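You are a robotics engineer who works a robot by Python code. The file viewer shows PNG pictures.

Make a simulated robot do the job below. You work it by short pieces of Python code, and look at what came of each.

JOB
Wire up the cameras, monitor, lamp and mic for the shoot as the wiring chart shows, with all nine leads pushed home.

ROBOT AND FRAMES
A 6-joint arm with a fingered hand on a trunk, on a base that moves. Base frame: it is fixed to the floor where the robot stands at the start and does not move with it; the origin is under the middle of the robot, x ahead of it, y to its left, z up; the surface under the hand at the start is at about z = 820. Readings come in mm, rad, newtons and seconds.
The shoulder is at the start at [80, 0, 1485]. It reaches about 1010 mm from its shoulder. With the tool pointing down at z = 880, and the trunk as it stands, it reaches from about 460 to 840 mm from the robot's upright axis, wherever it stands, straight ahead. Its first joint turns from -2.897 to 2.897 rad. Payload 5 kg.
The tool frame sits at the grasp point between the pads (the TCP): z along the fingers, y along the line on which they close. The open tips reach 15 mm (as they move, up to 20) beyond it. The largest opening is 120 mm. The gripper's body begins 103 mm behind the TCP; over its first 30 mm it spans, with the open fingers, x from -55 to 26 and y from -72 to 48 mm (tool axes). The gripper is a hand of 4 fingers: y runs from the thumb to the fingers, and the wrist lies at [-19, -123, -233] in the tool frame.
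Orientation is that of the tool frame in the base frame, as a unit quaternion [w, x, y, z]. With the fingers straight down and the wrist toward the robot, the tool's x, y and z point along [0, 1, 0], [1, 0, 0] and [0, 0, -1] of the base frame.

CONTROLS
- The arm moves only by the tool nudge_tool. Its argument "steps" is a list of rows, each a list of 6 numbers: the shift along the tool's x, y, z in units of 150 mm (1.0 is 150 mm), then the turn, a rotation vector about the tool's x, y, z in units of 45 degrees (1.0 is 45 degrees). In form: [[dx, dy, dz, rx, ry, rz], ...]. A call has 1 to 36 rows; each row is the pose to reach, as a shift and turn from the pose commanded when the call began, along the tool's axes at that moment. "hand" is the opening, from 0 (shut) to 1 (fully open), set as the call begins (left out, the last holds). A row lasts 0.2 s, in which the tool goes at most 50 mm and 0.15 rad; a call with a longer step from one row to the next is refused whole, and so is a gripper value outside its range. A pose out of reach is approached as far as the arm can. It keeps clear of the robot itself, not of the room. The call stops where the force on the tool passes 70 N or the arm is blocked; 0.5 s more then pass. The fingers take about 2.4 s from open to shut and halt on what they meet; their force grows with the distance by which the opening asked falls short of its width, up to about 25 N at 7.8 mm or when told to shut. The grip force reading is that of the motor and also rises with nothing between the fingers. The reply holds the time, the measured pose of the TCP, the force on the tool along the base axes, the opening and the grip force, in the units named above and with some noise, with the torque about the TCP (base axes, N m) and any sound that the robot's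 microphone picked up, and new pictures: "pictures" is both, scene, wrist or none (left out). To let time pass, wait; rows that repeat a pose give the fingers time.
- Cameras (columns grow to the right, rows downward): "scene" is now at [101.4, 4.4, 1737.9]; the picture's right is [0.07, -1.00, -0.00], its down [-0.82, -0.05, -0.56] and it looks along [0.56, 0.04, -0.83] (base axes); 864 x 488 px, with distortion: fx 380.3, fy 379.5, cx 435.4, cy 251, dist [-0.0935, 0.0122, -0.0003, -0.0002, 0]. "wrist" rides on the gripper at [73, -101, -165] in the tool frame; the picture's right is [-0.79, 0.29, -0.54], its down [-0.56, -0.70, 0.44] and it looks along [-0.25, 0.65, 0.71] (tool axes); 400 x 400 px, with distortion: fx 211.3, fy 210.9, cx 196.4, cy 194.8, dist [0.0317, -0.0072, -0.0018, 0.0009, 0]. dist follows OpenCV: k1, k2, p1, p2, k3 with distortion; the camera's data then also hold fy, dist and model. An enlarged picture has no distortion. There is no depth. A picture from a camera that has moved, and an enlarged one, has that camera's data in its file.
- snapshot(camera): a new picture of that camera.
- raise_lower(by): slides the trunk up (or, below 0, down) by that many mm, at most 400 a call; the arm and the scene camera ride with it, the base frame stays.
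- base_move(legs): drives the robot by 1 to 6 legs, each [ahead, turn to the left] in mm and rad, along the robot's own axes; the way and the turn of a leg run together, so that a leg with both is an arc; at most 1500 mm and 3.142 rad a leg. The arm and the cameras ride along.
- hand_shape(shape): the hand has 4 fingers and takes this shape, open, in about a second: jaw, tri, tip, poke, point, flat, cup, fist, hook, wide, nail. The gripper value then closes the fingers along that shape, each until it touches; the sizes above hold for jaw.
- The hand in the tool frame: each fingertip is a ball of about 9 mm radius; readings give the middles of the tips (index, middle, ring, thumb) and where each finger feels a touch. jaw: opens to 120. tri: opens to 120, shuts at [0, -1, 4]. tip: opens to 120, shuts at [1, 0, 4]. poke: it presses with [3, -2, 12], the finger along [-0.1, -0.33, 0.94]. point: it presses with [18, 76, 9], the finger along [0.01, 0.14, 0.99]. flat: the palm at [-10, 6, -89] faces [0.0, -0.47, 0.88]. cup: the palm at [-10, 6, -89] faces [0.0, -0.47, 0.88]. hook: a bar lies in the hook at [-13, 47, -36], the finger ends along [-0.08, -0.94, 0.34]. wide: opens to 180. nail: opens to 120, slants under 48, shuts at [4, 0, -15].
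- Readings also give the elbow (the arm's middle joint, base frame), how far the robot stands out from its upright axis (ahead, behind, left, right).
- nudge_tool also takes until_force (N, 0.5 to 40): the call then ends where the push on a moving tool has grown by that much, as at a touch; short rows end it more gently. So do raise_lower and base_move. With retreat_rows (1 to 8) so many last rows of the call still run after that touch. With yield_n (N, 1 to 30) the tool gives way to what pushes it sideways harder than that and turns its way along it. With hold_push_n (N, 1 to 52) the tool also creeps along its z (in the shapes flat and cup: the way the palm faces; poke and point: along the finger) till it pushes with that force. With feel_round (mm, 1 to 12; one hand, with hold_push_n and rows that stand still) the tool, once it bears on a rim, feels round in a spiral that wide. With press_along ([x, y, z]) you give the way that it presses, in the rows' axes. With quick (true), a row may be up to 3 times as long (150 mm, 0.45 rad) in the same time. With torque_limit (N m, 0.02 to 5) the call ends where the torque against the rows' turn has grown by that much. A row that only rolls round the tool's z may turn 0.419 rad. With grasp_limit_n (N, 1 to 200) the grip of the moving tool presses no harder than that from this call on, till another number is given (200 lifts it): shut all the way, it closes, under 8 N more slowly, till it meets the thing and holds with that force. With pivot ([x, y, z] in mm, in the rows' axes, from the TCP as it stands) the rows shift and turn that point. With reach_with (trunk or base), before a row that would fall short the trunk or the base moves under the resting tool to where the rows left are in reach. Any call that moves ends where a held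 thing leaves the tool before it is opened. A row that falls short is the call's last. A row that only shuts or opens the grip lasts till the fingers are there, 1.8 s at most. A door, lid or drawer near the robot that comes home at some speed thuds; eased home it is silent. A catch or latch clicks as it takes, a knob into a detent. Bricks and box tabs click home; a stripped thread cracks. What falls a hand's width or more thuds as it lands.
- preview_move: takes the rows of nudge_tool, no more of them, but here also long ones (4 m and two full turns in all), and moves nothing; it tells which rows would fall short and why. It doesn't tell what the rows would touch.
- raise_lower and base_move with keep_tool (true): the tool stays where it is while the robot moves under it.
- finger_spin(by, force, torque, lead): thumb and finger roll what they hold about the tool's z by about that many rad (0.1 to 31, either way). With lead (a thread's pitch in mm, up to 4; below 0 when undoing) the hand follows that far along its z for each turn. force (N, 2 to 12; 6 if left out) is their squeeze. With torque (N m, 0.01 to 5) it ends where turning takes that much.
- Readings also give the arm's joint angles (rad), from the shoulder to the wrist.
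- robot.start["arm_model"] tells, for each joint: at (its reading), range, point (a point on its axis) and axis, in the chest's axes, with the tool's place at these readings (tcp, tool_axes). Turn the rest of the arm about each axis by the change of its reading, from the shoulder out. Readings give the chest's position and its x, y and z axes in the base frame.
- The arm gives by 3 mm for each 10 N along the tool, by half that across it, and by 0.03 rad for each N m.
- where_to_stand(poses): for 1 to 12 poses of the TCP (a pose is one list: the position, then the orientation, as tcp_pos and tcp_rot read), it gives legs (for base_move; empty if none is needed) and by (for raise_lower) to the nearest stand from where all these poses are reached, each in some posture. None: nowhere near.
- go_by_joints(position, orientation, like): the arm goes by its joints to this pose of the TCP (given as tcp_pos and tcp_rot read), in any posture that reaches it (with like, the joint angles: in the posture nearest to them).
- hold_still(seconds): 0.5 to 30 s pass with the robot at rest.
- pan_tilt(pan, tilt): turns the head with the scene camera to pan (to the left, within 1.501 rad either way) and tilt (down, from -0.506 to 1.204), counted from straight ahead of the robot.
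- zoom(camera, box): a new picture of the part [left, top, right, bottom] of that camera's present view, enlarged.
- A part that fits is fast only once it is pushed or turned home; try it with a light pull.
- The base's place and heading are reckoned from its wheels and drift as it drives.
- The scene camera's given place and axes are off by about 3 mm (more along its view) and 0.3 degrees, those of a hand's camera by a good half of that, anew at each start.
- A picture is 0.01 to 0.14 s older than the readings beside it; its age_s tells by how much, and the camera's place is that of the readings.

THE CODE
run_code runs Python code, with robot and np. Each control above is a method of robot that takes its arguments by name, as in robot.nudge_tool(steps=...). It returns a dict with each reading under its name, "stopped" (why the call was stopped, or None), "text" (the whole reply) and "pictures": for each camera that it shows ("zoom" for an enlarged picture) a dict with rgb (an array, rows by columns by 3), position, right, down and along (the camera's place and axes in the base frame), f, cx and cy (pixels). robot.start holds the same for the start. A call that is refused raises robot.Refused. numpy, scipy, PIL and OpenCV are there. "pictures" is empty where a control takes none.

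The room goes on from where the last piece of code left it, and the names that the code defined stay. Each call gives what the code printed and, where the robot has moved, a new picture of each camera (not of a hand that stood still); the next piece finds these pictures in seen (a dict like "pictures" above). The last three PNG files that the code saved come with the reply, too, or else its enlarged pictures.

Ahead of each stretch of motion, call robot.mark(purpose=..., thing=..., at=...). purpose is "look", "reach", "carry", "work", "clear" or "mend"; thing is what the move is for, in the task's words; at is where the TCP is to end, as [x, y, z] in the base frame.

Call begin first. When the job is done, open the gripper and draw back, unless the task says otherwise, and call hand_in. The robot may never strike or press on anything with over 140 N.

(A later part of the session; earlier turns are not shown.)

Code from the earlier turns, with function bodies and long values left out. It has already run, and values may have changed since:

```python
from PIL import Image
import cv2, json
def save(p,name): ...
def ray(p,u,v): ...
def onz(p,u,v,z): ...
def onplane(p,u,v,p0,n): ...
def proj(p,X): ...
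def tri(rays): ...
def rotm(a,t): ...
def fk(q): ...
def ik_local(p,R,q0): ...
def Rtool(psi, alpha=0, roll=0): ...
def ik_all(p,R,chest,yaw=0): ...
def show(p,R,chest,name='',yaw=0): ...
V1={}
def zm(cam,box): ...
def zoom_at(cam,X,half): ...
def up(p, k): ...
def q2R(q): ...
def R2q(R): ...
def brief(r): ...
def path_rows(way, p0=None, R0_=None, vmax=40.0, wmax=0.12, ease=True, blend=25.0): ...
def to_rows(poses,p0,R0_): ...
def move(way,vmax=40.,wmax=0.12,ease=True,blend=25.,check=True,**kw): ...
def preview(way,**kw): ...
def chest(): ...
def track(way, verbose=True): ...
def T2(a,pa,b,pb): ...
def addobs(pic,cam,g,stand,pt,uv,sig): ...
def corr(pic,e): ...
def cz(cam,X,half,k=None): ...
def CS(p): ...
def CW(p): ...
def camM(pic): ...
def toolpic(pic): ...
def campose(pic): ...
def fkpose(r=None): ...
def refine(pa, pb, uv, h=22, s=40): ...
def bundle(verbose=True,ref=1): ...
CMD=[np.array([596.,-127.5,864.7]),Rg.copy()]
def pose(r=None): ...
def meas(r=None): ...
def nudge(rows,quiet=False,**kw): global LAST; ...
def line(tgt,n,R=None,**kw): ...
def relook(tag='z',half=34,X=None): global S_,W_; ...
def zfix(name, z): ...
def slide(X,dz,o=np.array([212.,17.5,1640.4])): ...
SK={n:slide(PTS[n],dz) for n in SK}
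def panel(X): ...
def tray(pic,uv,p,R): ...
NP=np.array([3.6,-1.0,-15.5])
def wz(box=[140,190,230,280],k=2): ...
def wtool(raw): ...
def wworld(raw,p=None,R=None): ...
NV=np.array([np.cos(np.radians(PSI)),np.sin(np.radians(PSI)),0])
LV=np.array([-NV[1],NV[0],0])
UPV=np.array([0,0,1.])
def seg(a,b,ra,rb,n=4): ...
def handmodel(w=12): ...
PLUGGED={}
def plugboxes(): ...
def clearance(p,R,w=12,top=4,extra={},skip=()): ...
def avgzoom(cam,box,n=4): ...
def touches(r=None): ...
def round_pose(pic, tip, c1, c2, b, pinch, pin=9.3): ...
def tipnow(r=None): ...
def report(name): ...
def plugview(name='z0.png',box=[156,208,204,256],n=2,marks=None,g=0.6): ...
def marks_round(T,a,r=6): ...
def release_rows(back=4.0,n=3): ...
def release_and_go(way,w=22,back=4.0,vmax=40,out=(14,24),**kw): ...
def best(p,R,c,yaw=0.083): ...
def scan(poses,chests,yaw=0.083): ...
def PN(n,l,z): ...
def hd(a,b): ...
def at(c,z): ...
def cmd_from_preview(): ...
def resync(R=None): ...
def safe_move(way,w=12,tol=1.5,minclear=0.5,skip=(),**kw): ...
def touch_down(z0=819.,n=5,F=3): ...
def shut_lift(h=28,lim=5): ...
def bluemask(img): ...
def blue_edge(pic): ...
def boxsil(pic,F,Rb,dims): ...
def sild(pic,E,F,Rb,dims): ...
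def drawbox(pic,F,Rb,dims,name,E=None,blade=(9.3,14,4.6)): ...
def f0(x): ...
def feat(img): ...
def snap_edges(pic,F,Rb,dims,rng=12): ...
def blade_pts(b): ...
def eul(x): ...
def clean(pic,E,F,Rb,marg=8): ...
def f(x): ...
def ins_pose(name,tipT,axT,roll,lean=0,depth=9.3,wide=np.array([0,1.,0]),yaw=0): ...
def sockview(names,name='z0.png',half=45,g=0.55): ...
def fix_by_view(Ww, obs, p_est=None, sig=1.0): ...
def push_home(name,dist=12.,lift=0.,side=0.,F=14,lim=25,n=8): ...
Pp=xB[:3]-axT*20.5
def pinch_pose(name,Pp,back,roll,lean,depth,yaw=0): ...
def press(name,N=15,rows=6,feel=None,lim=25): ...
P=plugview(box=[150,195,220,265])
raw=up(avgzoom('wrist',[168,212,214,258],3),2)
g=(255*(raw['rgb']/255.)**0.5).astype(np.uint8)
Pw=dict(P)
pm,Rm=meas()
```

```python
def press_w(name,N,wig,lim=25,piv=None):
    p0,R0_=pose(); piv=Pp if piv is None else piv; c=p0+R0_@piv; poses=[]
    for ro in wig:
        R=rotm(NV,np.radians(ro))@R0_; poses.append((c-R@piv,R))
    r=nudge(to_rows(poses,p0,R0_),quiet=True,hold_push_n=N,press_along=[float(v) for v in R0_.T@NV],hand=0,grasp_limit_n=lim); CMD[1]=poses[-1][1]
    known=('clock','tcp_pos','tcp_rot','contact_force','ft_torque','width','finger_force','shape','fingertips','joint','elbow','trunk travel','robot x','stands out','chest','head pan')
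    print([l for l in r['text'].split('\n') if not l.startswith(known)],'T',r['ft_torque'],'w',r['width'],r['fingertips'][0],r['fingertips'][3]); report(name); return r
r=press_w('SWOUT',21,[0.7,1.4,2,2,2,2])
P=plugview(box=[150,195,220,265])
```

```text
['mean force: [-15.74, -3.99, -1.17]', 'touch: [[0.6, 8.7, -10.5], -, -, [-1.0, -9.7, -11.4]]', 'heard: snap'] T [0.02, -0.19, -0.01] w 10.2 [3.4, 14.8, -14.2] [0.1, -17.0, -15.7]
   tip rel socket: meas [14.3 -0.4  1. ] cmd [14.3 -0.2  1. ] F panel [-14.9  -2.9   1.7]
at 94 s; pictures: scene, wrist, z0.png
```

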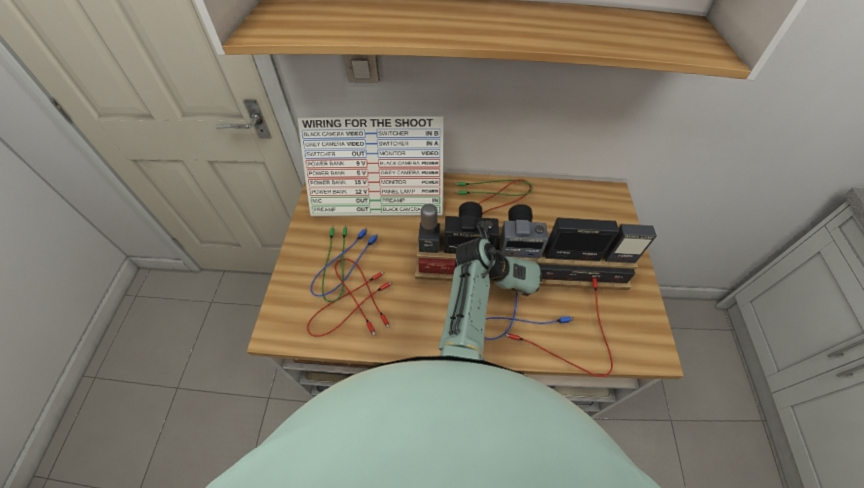

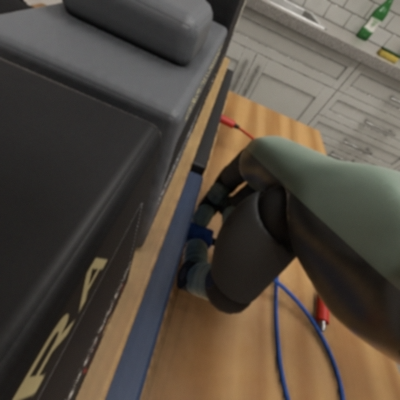

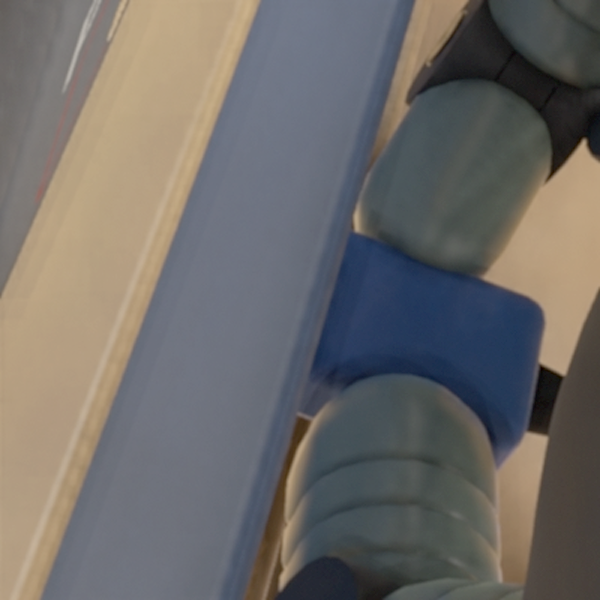

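```python
PLUGGED['SWOUT']='blue'
robot.mark(purpose='clear',thing='blue plug in switcher OUT',at=[672,20,875])
p0,R0_=pose()
way=[(p0-NV*55+UPV*50+LV*10,Rtool(6,8,0)),(np.array([668,20,872.]),Rtool(6,0))]
r=release_and_go(way,w=32,back=8,quiet=True); print(r['stopped'],meas()[0],CMD[0]); CMD[0]=meas()[0]
raw=wz([110,150,250,290]); save(raw,'z0.png'); Ww=wworld(raw)
```

```text
ik err 0.0 q [-0.2   0.21  1.45 -0.65 -1.75  1.66] clear [(1.2, 'index', 'plug SWOUT'), (2.2, 'index', 'plug SWOUT'), (11.3, 'index', 'plug SWOUT')]
None [674.139  21.939 872.5  ] [668.  20. 872.]
at 97 s; pictures: scene, wrist, z0.png
```

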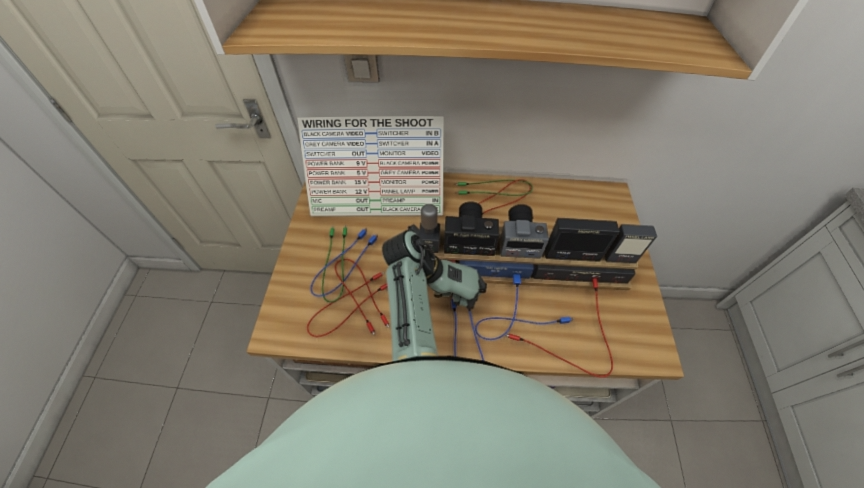

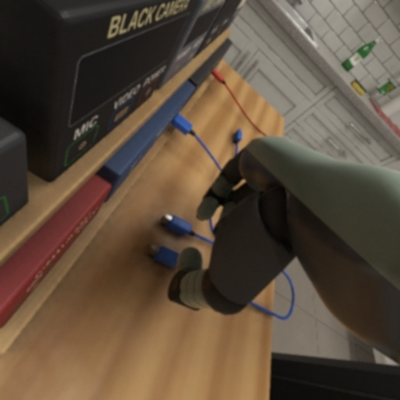

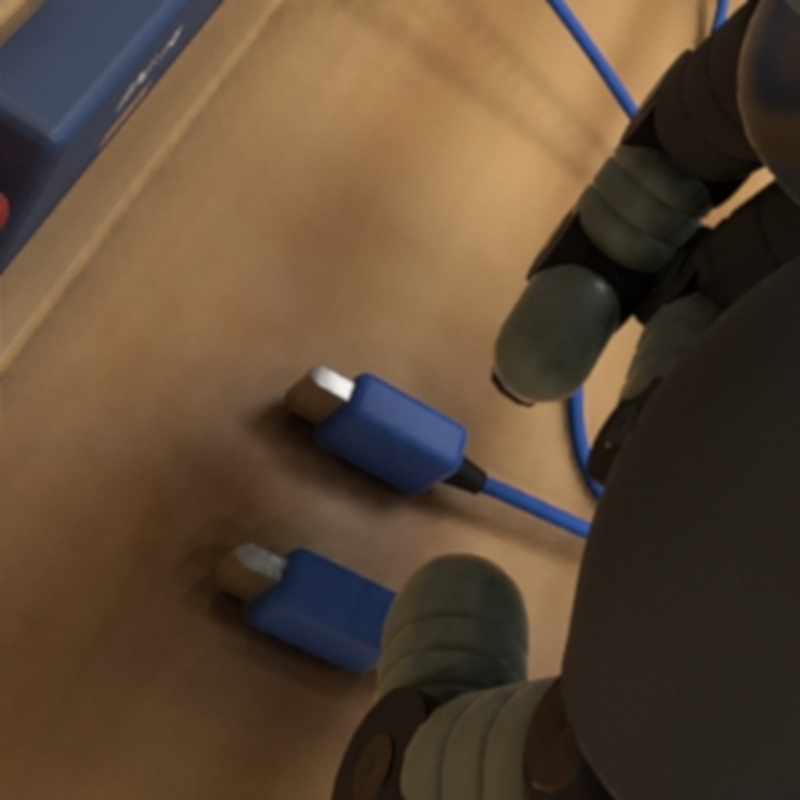

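```python
Bt=onz(Ww,318,371,837); Br=onz(Ww,484,484,830); At=onz(Ww,243,549,837); Af=onz(Ww,292,562,840); Bf=onz(Ww,361,385,840)
print(panel(Bt),panel(Br),hd(Bt,Br),panel(At),panel(Af),panel(Bf))
for nm,a,b in [('bA',(299,144),(326,350)),('bB',(500,128),(528,331))]:
    A_=onz(CS(V1['blue']),*a,837);B_=onz(CS(V1['blue']),*b,830); print(nm,panel(A_),panel(B_),hd(A_,B_))
```

```text
[-58.749   9.186 837.   ] [-104.398    4.96   830.   ] 10.168969049487105 [-61.918  49.588 837.   ] [-70.402  48.177 840.   ] [-67.289   8.212 840.   ]
bA [-62.591  49.326 837.   ] [-107.893   45.025  830.   ] 10.303663613413748
bB [-59.32    8.821 837.   ] [-104.093    5.081  830.   ] 9.655339275012738
at 97 s; pictures: none, as the robot has not moved
```

```python
Rg=Rtool(10.3,0); yv=Rg[:,1]; c0=PN(-91.3,46.7,0)-Rg@NP
robot.mark(purpose='work',thing='blue plug, tip it flat',at=[float(x) for x in at(c0-yv*21,832)])
p0,R0_=pose()
poses=[(p0+(at(c0-yv*2,850)-p0)*s,Rg) for s in (0.45,0.9)]+[(at(c0-yv*a,z),Rg) for a,z in [(2.5,838),(4,832.5),(10,832),(16,832),(22,832),(23,832)]]
r=nudge(to_rows(poses,p0,R0_))
raw=wz([135,185,235,285]); save(raw,'z0.png'); Ww=wworld(raw)
```

```text
t 99.2 p [661.8  51.  831.8] F [0.4, -0.2, 0.7] T [-0.02, -0.01, -0.02] w 32.9 ff 0.0 stop None
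   tips [2.6, 26.8, -14.6] [1.7, -27.0, -16.4] q [-0.267, 0.195, 0.0, 1.36, -0.637, -1.658, 1.719]
   > joints allow a turn about the tool's z of: [1.396, -4.363]
   cmd [660.693  50.262 832.   ] fk [659.986  51.037 832.873] dR [0.    0.    0.027]
at 99 s; pictures: scene, wrist, z0.png
```

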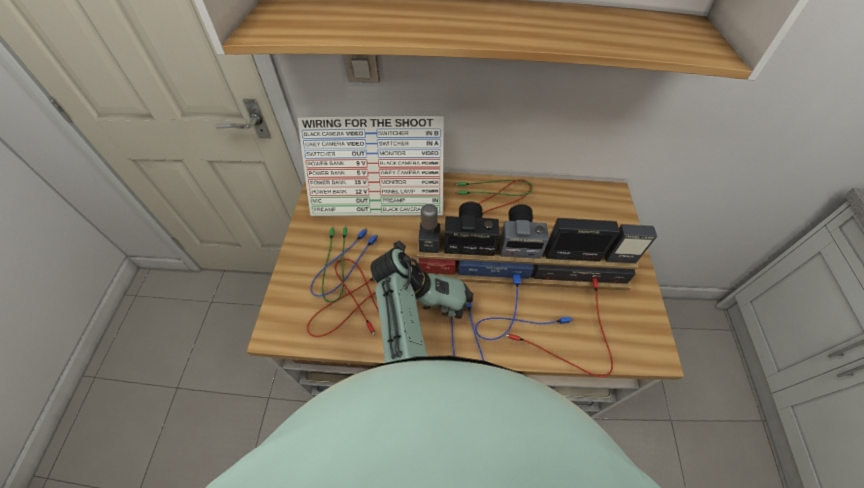

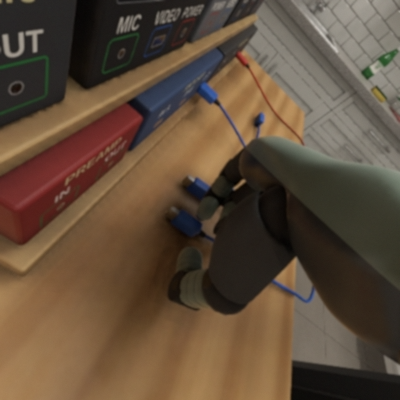

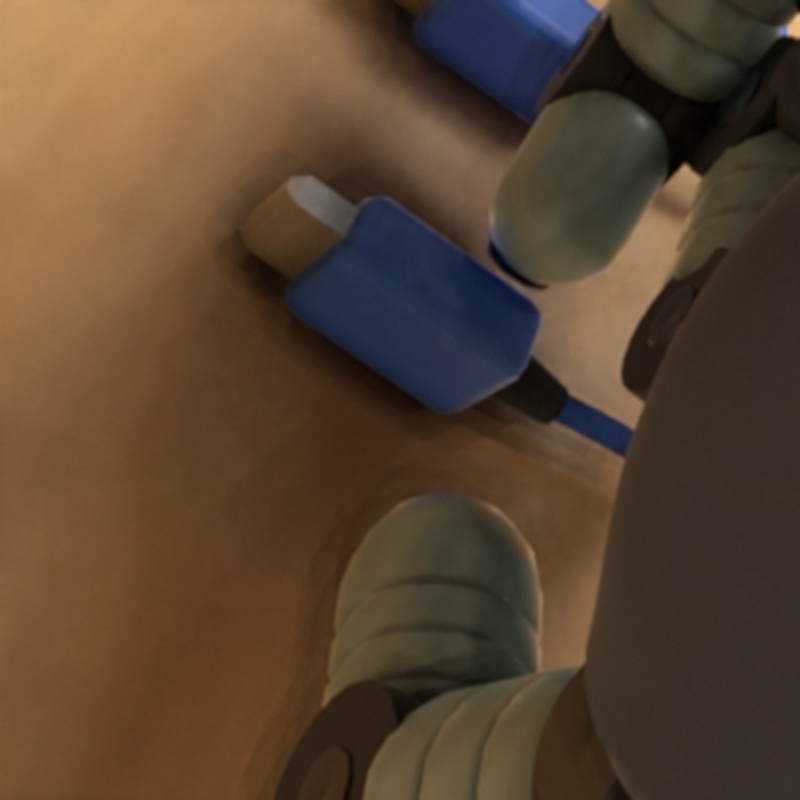

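```python
Wt=wtool(raw); zt=832.3-840
print(onz(Wt,303,180,832.3-837),onz(Wt,366,218,zt),onz(Wt,522,335,zt),onz(Wt,562,406,832.3-830))
yc=(onz(Wt,366,218,zt)[1]+onz(Wt,522,335,zt)[1])/2; print('plug y',yc)
# index nail edge is at y = +21 at this opening; bring it 1.5 mm past the plug's middle
p0,R0_=pose(); sh=yv*(yc-1.5-21)
robot.mark(purpose='mend',thing='blue plug, roll it flat',at=[float(x) for x in at(p0+sh-yv*20,828)])
r=nudge(to_rows([(at(p0+yv*1,837),Rg),(at(p0+sh*0.5,839.5),Rg),(at(p0+sh,838.5),Rg)],p0,R0_),quiet=True)
r=touch_down(838,5,1.5)
p0,R0_=pose()
r=nudge(to_rows([(p0-yv*a,Rg) for a in (2,5,8,11,14,17,20,22,22)],p0,R0_),hold_push_n=2); CMD[1]=Rg.copy()
raw=wz([135,175,245,285]); save(raw,'z0.png'); Ww=wworld(raw)
```

```text
[32.636 15.585 -4.7  ] [24.339 13.887 -7.7  ] [-0.056 12.209 -7.7  ] [-13.23   13.478   2.3  ]
plug y 13.04769345227831
t 101.8 p [658.2  57.9 833.4] F [0.5, 0.2, 1.6] T [-0.06, -0.02, 0.0] w 32.0 ff 0.1 stop stopped in row 5: the force on the tool changed by as much as was asked; the commanded pose now lies on the row's line, as far along as the tool got
   tips [3.0, 25.0, -14.1] [2.8, -25.7, -15.3] q [-0.286, 0.199, 0.0, 1.358, -0.635, -1.672, 1.733]
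   > touch: [[8.2, 19.8, -4.8], -, -, -]
   > joints allow a turn about the tool's z of: [1.396, -4.363]
   > stopped in row 5: the force on the tool changed by as much as was asked; the commanded pose now lies on the row's line, as far along as the tool got
   cmd [658.102  58.763 833.743] fk [658.004  59.627 834.085] dR [0. 0. 0.]
t 104.0 p [655.2  81.1 831.8] F [0.9, -0.7, -0.5] T [0.0, 0.04, -0.01] w 32.6 ff 0.0 stop None
   tips [3.0, 25.0, -14.1] [1.7, -26.8, -15.6] q [-0.333, 0.211, 0.0, 1.337, -0.628, -1.693, 1.775]
   > joints allow a turn about the tool's z of: [1.396, -4.538]
   cmd [654.259  81.267 832.055] fk [653.317  81.435 832.311] dR [0. 0. 0.]
at 104 s; pictures: scene, wrist, z0.png
```

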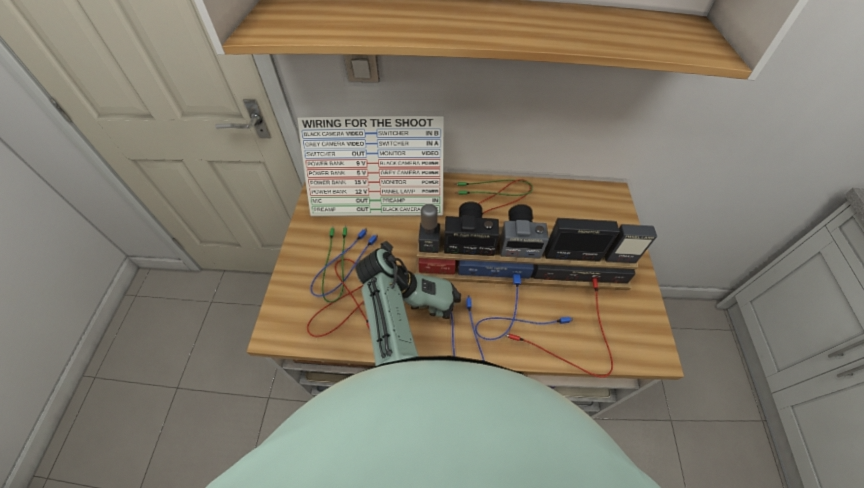

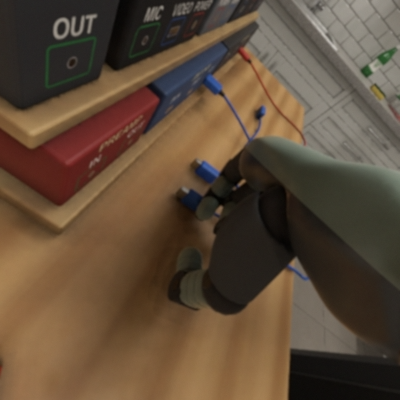

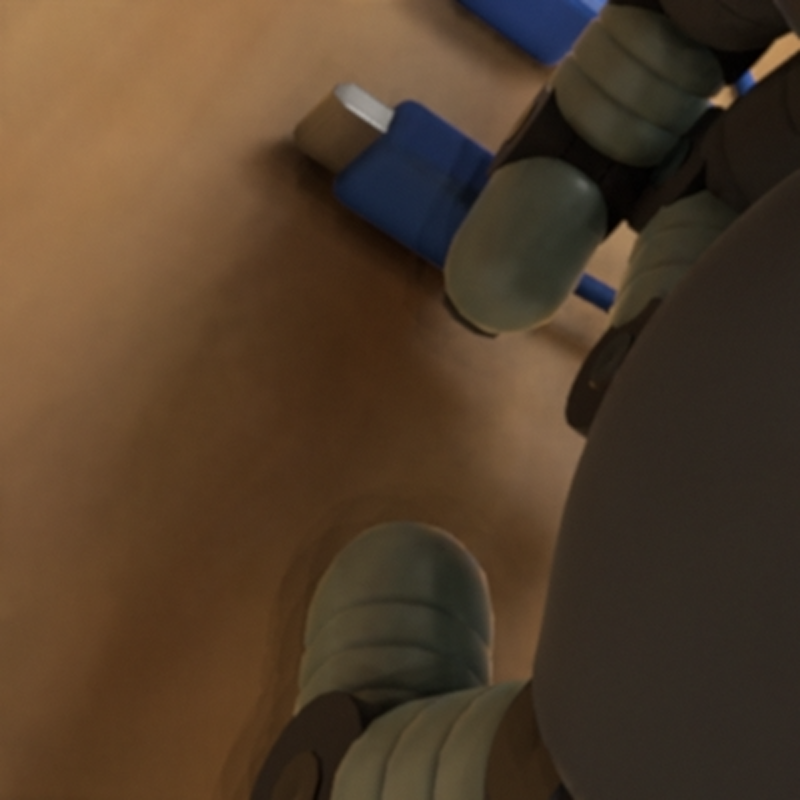

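```python
Wt=wtool(raw); zc=CMD[0][2]
a=onz(Wt,338,90,zc-836.3); b=onz(Wt,398,120,zc-838.5); c=onz(Wt,610,297,zc-829.5); print(a,b,c)
yc=b[1]+(c[1]-b[1])*(b[0]-3)/(b[0]-c[0]); print('plug y at the finger',yc)
p0,R0_=pose(); sh=yv*(yc-3.5-43.4)
r=nudge(to_rows([(at(p0+sh*0.5,zc+0.5),Rg),(at(p0+sh,zc-0.5),Rg)],p0,R0_),quiet=True)
r=touch_down(zc-0.5,6,2.5)
raw=wz([135,165,245,275]); save(raw,'z0.png')
```

```text
[33.799 43.672 -4.245] [24.335 43.638 -6.445] [-22.265  46.918   2.555]
plug y at the finger 45.13988690831076
t 106.0 p [654.5  83.4 829.5] F [0.3, 0.4, 0.7] T [-0.04, -0.02, 0.04] w 32.6 ff 0.1 stop stopped in row 4: the force on the tool changed by as much as was asked; the commanded pose now lies on the row's line, as far along as the tool got
   tips [3.0, 25.0, -14.1] [1.7, -26.8, -15.6] q [-0.337, 0.215, 0.0, 1.321, -0.628, -1.684, 1.785]
   > touch: [[1.9, 39.6, -11.1], -, -, -]
   > joints allow a turn about the tool's z of: [1.396, -4.538]
   > stopped in row 4: the force on the tool changed by as much as was asked; the commanded pose now lies on the row's line, as far along as the tool got
   cmd [654.267  83.439 829.19 ] fk [654.034  83.479 828.881] dR [0. 0. 0.]
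at 106 s; pictures: scene, wrist, z0.png
```

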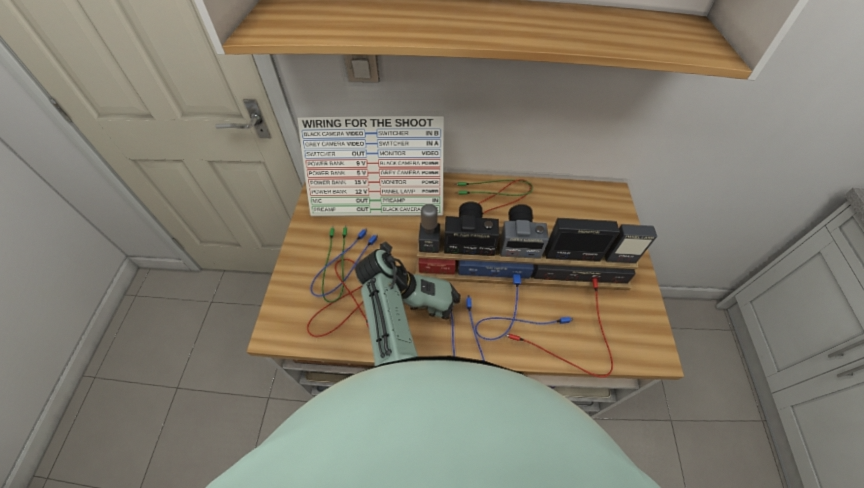

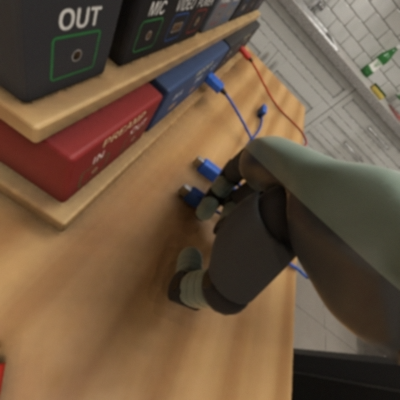

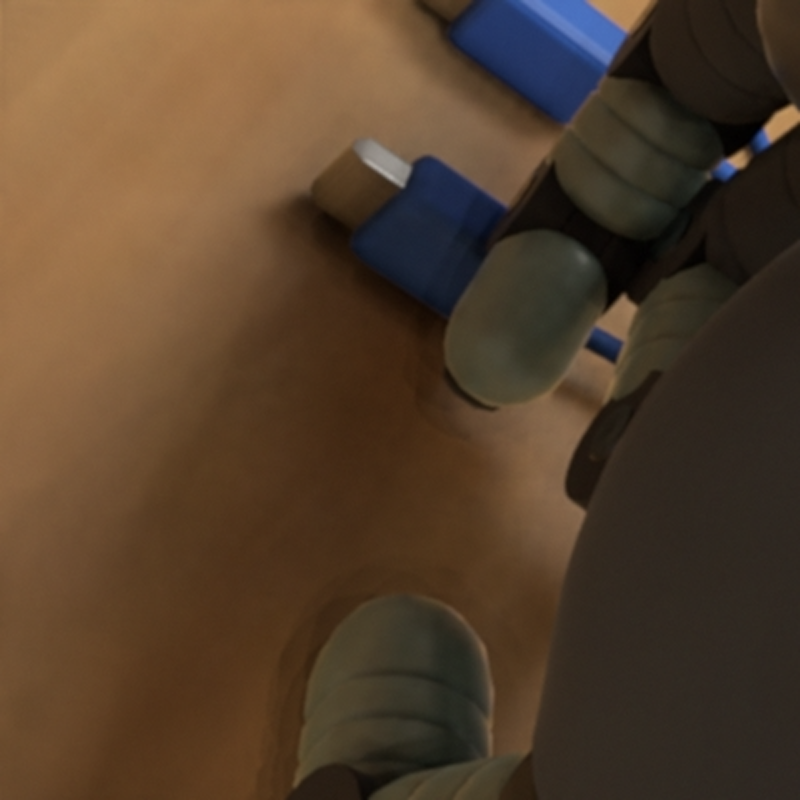

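```python
p0,R0_=pose()
arc=[(1,-1),(4,-1.3),(8,-1.6),(12,-2.4),(16,-3.8),(20,-5.6),(23,-7.2)]
r=nudge(to_rows([(p0-yv*a+UPV*z,Rg) for a,z in arc],p0,R0_),until_force=14); CMD[1]=Rg.copy()
raw=wz([135,155,245,265]); save(raw,'z0.png')
```

```text
t 107.7 p [651.  105.2 820.9] F [0.3, 0.1, -0.3] T [0.02, -0.02, 0.01] w 32.5 ff 0.2 stop None
   tips [3.0, 25.0, -14.1] [1.7, -26.2, -15.8] q [-0.384, 0.236, 0.0, 1.271, -0.62, -1.688, 1.843]
   > joints allow a turn about the tool's z of: [1.222, -4.538]
   cmd [649.831 105.628 821.99 ] fk [650.899 105.967 821.751] dR [0.    0.    0.027]
at 108 s; pictures: scene, wrist, z0.png
```

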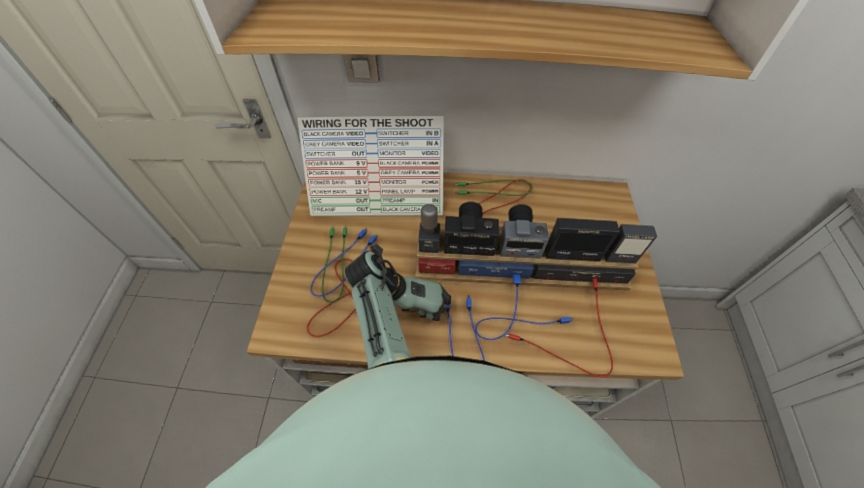

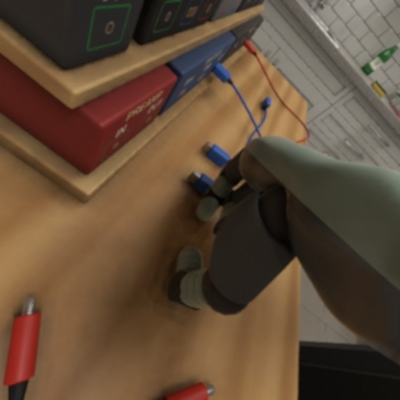

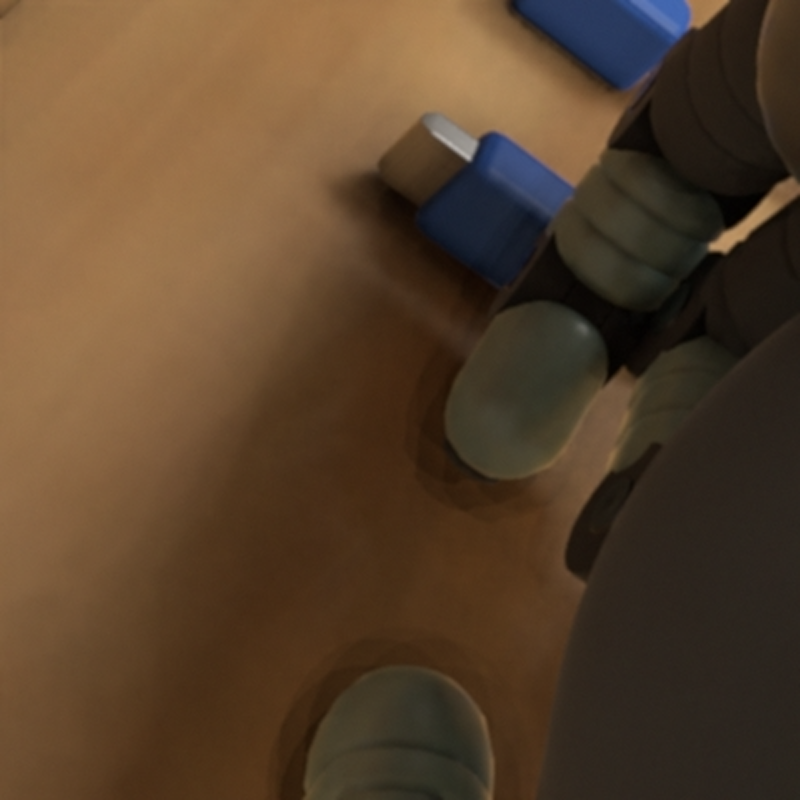

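```python
Ww=wworld(raw)
At=onz(Ww,428,118,836.3); Af=onz(Ww,482,150,838.5); print(panel(At),panel(Af))
hA=Rg[:,0]; Ac=Af-hA*13   # middle of the top face
TH=np.array([-0.1,-70.2,1.7])
tg=Ac-yv*3.5-Rg@TH; print(panel(tg))
p0,R0_=pose()
way=[(at(p0,850)+yv*5,Rg),(at(tg,868)-yv*40,Rg),(at(tg,860),Rg)]
poses=path_rows(way,vmax=22,blend=15); poses+=[poses[-1]]*max(0,10-len(poses))
r=nudge(to_rows(poses,p0,R0_),hand=1.0)
raw=wz([95,255,215,375]); save(raw,'z0.png'); Wt=wtool(raw)
```

```text
[-65.427  63.385 836.3  ] [-74.528  63.519 838.5  ]
[-81.07   -4.101 840.2  ]
t 110.0 p [684.2 -21.1 859.9] F [0.4, 0.4, 0.7] T [0.01, 0.0, 0.0] w 108.2 ff 0.0 stop None
   tips [-0.3, 67.7, 2.9] [0.4, -70.1, 1.7] q [-0.103, 0.197, 0.0, 1.436, -0.644, -1.625, 1.539]
   > joints allow a turn about the tool's z of: [1.571, -4.189]
   cmd [682.684 -20.486 860.   ] fk [681.923 -20.174 859.466] dR [0.114 0.01  0.027]
at 110 s; pictures: scene, wrist, z0.png
```

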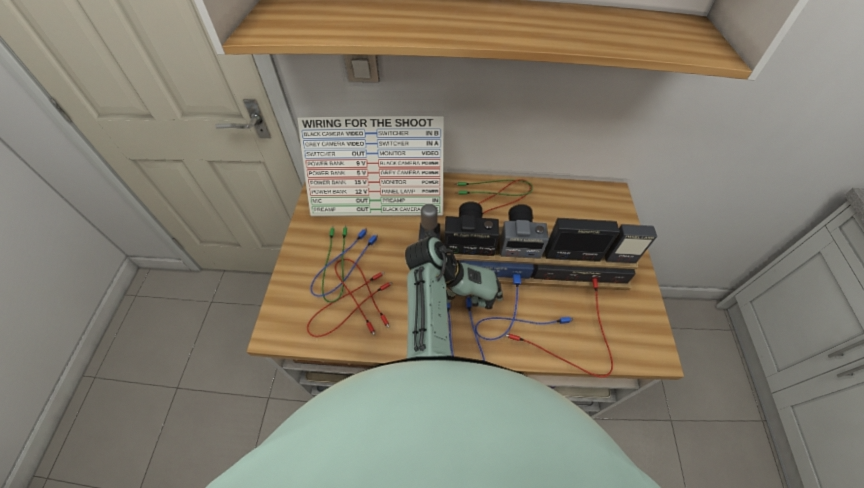

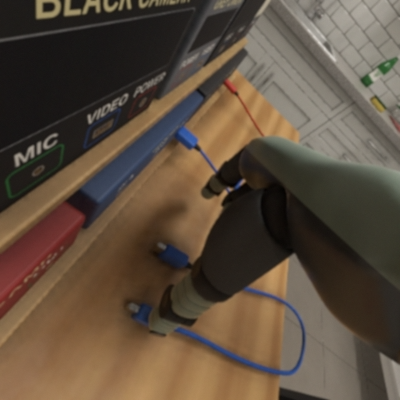

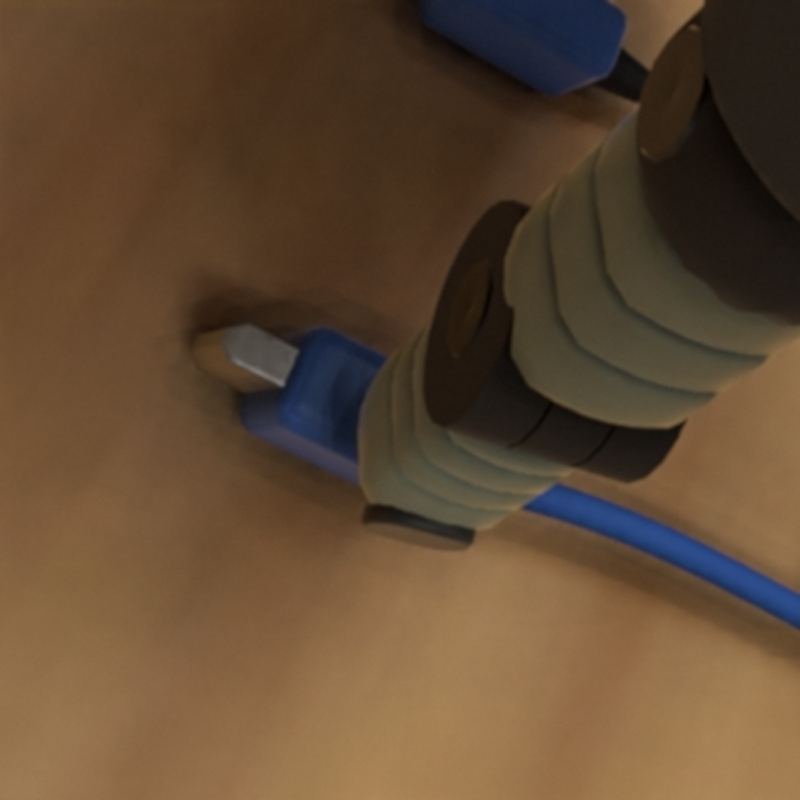

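```python
a=onz(Wt,226,340,860-836.3); b=onz(Wt,303,372,860-839); c=onz(Wt,545,497,860-829); print(a,b,c)
yc=b[1]+(c[1]-b[1])*(b[0]-0.4)/(b[0]-c[0]); print('plug y',yc)
p0,R0_=pose(); sh=yv*((yc-3.0)+70.1)
r=line(at(p0+sh,853),1,quiet=True)
r=touch_down(853,6,2.5)
p0,R0_=pose()
arc=[(0.5,-1),(3.5,-1.3),(7,-1.6),(10.5,-2.3),(14,-3.3),(17,-4.6),(20,-6.2),(22,-7.5)]
r=nudge(to_rows([(p0-yv*a+UPV*z,Rg) for a,z in arc],p0,R0_),until_force=14); CMD[1]=Rg.copy()
raw=wz([95,245,215,365]); save(raw,'z0.png'); Wt=wtool(raw)
```

```text
[ 22.757 -68.793  23.7  ] [ 13.009 -68.709  21.   ] [-28.467 -67.509  31.   ]
plug y -68.34438878824561
t 113.8 p [684.4 -17.9 850.4] F [-0.6, 0.5, 2.3] T [0.05, 0.03, -0.03] w 107.1 ff 0.1 stop stopped in row 4: the force on the tool changed by as much as was asked; the commanded pose now lies on the row's line, as far along as the tool got
   tips [-0.3, 67.7, 2.9] [0.4, -70.1, 1.7] q [-0.105, 0.199, 0.0, 1.407, -0.641, -1.602, 1.559]
   > touch: [-, -, -, [0.2, -69.7, 10.9]]
   > joints allow a turn about the tool's z of: [1.571, -4.189]
   > stopped in row 4: the force on the tool changed by as much as was asked; the commanded pose now lies on the row's line, as far along as the tool got
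   cmd [683.5   -18.272 850.341] fk [682.601 -18.645 850.281] dR [0. 0. 0.]
t 115.9 p [679.4   2.3 842. ] F [-0.1, 0.4, 0.1] T [0.04, -0.02, 0.0] w 106.7 ff 0.1 stop None
   tips [-0.3, 67.7, 2.9] [-0.1, -67.9, 2.6] q [-0.154, 0.202, 0.0, 1.377, -0.642, -1.613, 1.613]
   > joints allow a turn about the tool's z of: [1.571, -4.363]
   cmd [678.527   2.383 842.841] fk [677.49    2.699 841.555] dR [ 0.239 -0.094 -0.202]
at 116 s; pictures: scene, wrist, z0.png
```

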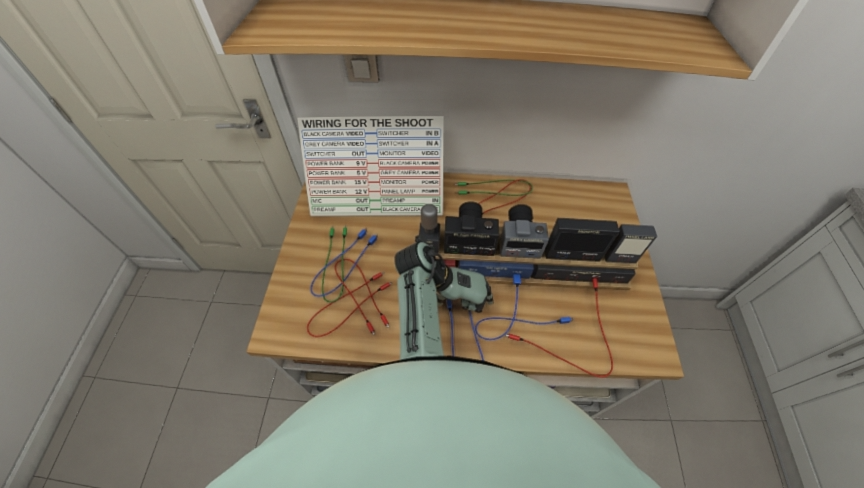

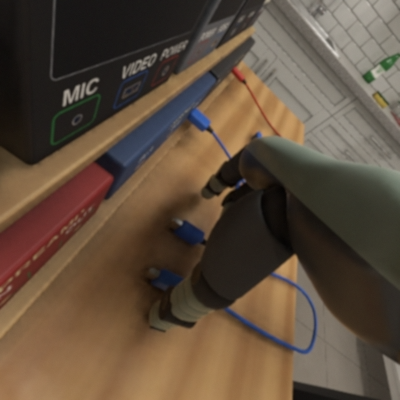

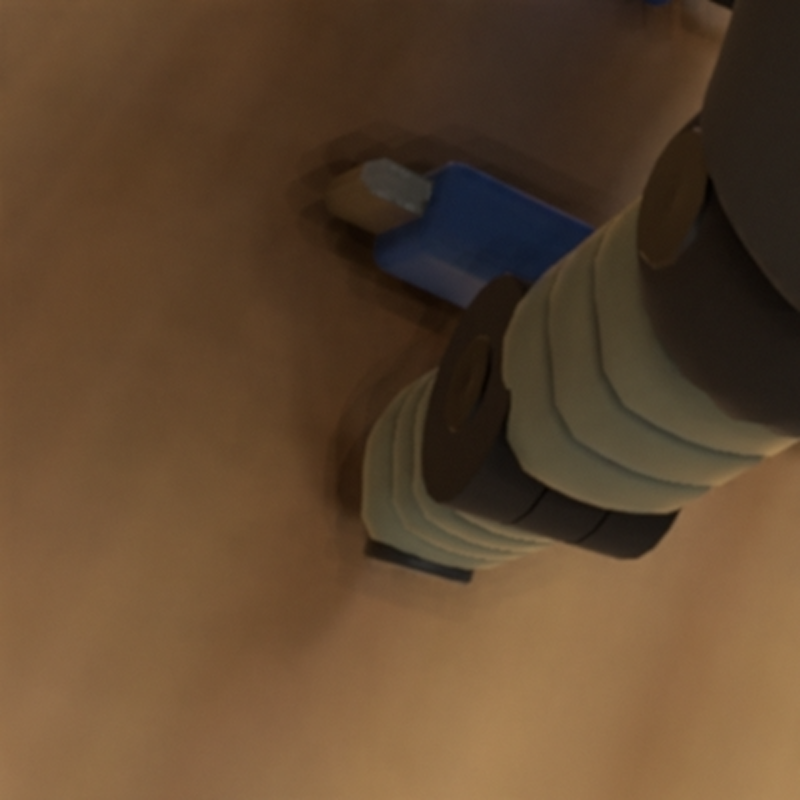

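```python
CMD[0]=(CMD[0]+meas()[0])/2
raw=wz([190,250,330,390]); Ww=wworld(raw)
def trace(pic,col,z,thr=0.08):
    a=cv2.GaussianBlur(pic['rgb'],(0,0),1.5).astype(float); s=a.sum(2)+20
    m={'blue':(a[...,2]-a[...,0])/s,'red':(a[...,0]-1.9*a[...,1])/s,'green':(a[...,1]-a[...,0]*1.1-a[...,2]*0.3)/s}[col]>thr
    d=cv2.distanceTransform(m.astype(np.uint8),cv2.DIST_L2,5); sk=(d>=cv2.dilate(d,np.ones((3,3)))-0.3)&(d>2)
    vs,us=np.nonzero(sk); idx=np.linspace(0,len(us)-1,min(len(us),400)).astype(int)
    return np.array([panel(onz(pic,us[i],vs[i],z)) for i in idx])
T=trace(Ww,'blue',824); T=T[T[:,1]>25]
for n_ in range(-130,-250,-15):
    k=np.abs(T[:,0]-n_)<4
    if k.any(): print(n_,T[k,1].mean().round(1),T[k,1].std().round(1))
```

```text
-145 48.1 0.1
-160 47.5 0.1
-175 47.0 0.1
-190 46.3 0.2
-205 45.3 0.2
-220 43.7 0.3
-235 42.0 0.4
at 118 s; pictures: 234_zoom.png
```

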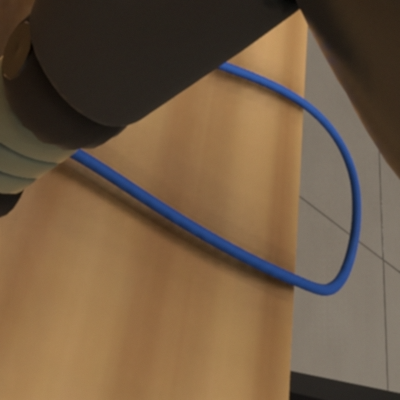

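```python
Rr=Rtool(8,0,-5); TH=np.array([0,-68.3,2.4])
tg=PN(-175,46.5,820+3.4+9)-Rr@TH
robot.mark(purpose='mend',thing='blue cord, roll it to lay the plug flat',at=[float(x) for x in tg+LV*8])
p0,R0_=pose()
r=safe_move([(p0+UPV*14-NV*5,Rg),(tg+UPV*20,Rr),(tg+UPV*5,Rr)],w=12,vmax=25,blend=10,quiet=True)
r=touch_down(CMD[0][2],7,3)
raw=wz([60,225,220,385]); save(raw,'z0.png')
```

```text
ik err 0.0 q end [-0.14 -0.01  1.62 -0.73 -1.65  1.61] clear (30.4, 'thumb', 'table')
t 122.0 p [594.4 -45.6 840.6] F [-0.3, 0.1, 1.9] T [0.08, 0.01, 0.01] w 107.6 ff 0.0 stop stopped in row 5: the force on the tool changed by as much as was asked; the commanded pose now lies on the row's line, as far along as the tool got
   tips [-0.3, 67.7, 2.9] [0.2, -69.8, 2.6] q [-0.134, -0.014, 0.0, 1.607, -0.726, -1.637, 1.614]
   > joints allow a turn about the tool's z of: [0.698, -3.665]
   > stopped in row 5: the force on the tool changed by as much as was asked; the commanded pose now lies on the row's line, as far along as the tool got
   cmd [594.189 -45.33  840.784] fk [593.978 -45.059 840.967] dR [0. 0. 0.]
at 122 s; pictures: scene, wrist, z0.png
```

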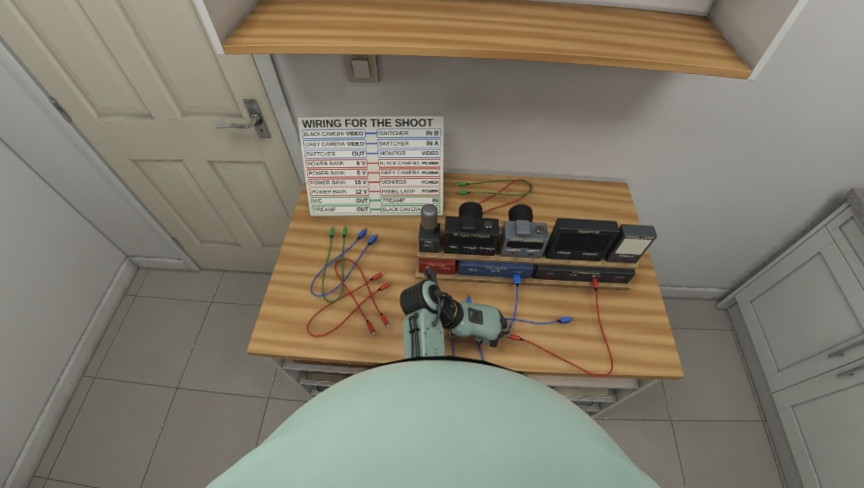

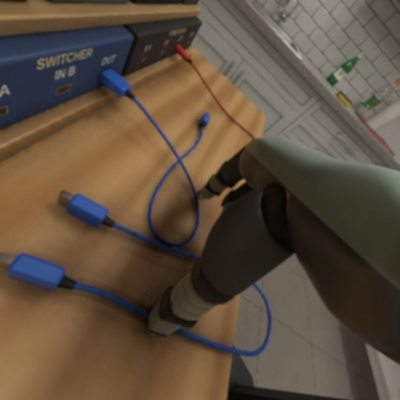

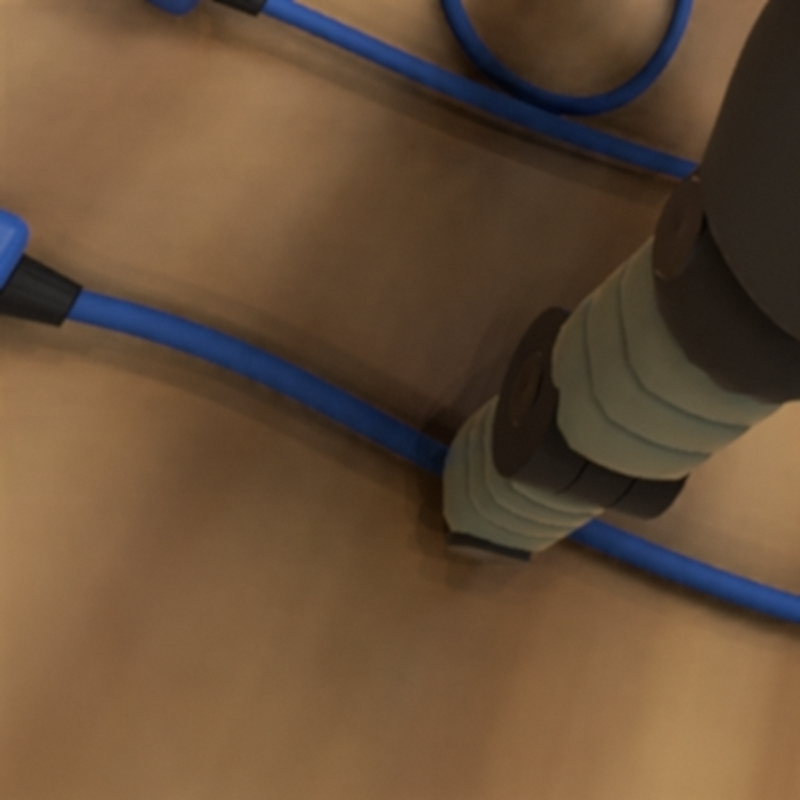

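```python
raw=up(zm('wrist',[0,175,130,305]),1.5); save(raw,'z0.png'); Ww=wworld(raw)
```

```text
at 124 s; pictures: z0.png
```

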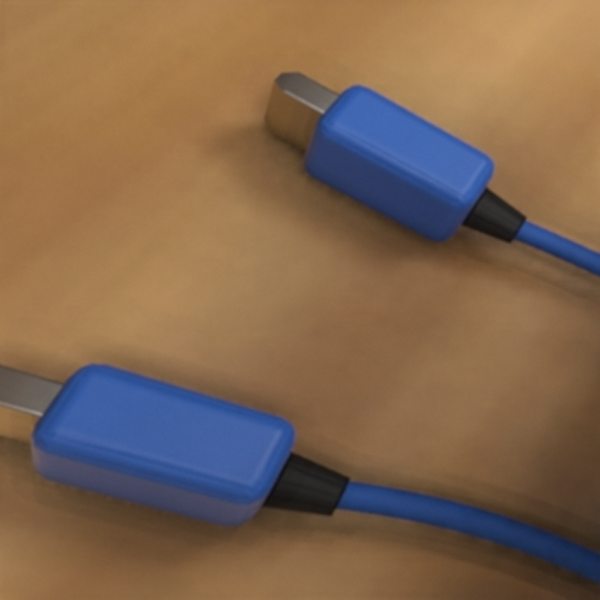

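```python
p0,R0_=pose()
r=nudge(to_rows([(p0+LV*a-UPV*z,R0_) for a,z in [(0.5,0.8),(2.5,0.9),(4.5,0.9),(6.5,0.9),(8.5,0.9)]],p0,R0_))
raw=up(zm('wrist',[0,190,190,380]),1.5); save(raw,'z0.png'); Ww=wworld(raw)
```

```text
t 127.3 p [594.1 -38.9 839.3] F [-0.1, -2.5, 2.5] T [0.18, 0.02, 0.0] w 102.1 ff 0.0 stop None
   tips [-0.3, 67.7, 2.9] [1.3, -62.3, 3.4] q [-0.155, -0.01, 0.0, 1.6, -0.726, -1.648, 1.634]
   > joints allow a turn about the tool's z of: [0.698, -3.665]
   cmd [593.506 -36.761 839.884] fk [593.872 -37.429 840.266] dR [ 0.419 -0.194  0.043]
at 127 s; pictures: scene, wrist, z0.png
```

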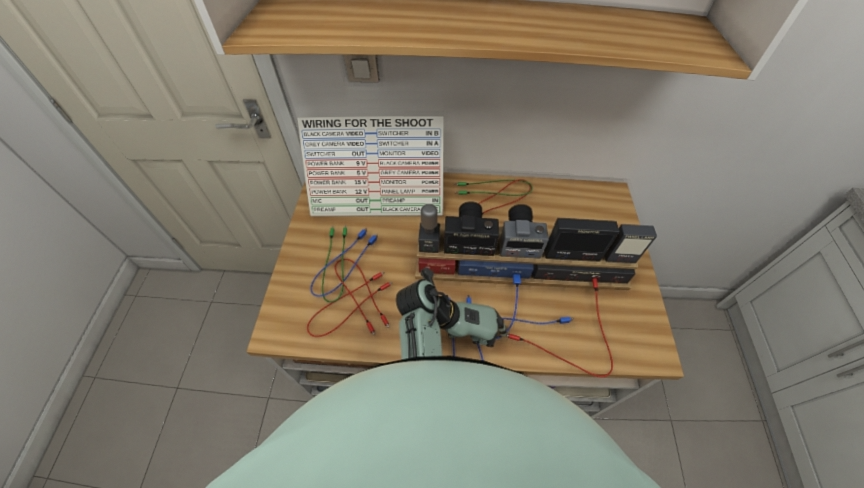

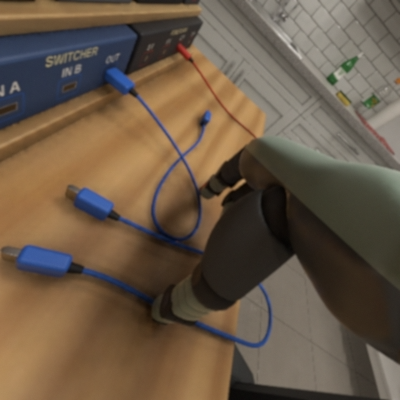

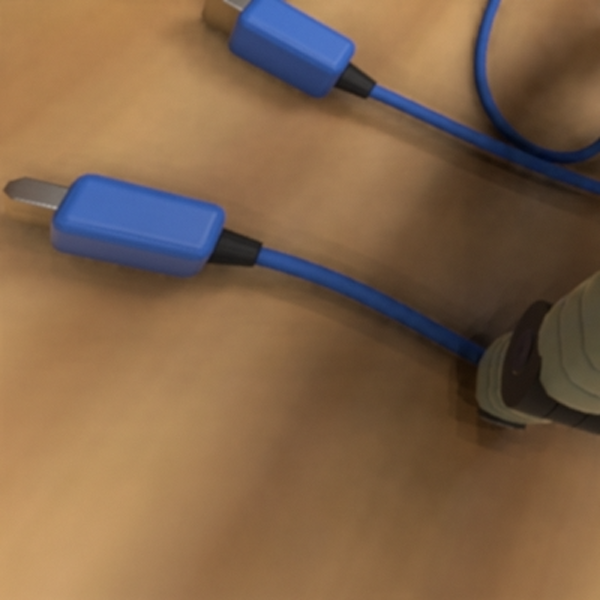

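```python
p0,R0_=pose()
r=nudge(to_rows([(p0+LV*a+UPV*z,R0_) for a,z in [(0.5,0.5),(1.5,0.9),(2.5,1.2)]],p0,R0_))
raw=up(zm('wrist',[0,190,190,380]),1.5); save(raw,'z0.png'); Ww=wworld(raw)
```

```text
t 130.2 p [594.6 -34.6 840.3] F [-0.3, -0.8, 0.5] T [0.08, -0.01, 0.06] w 102.3 ff 0.1 stop None
   tips [-0.3, 67.7, 2.9] [1.3, -64.2, 2.7] q [-0.162, -0.009, 0.0, 1.6, -0.726, -1.655, 1.637]
   > joints allow a turn about the tool's z of: [0.698, -3.665]
   cmd [593.294 -34.27  841.084] fk [593.248 -34.728 840.613] dR [ 0.304 -0.197  0.157]
at 130 s; pictures: scene, wrist, z0.png
```

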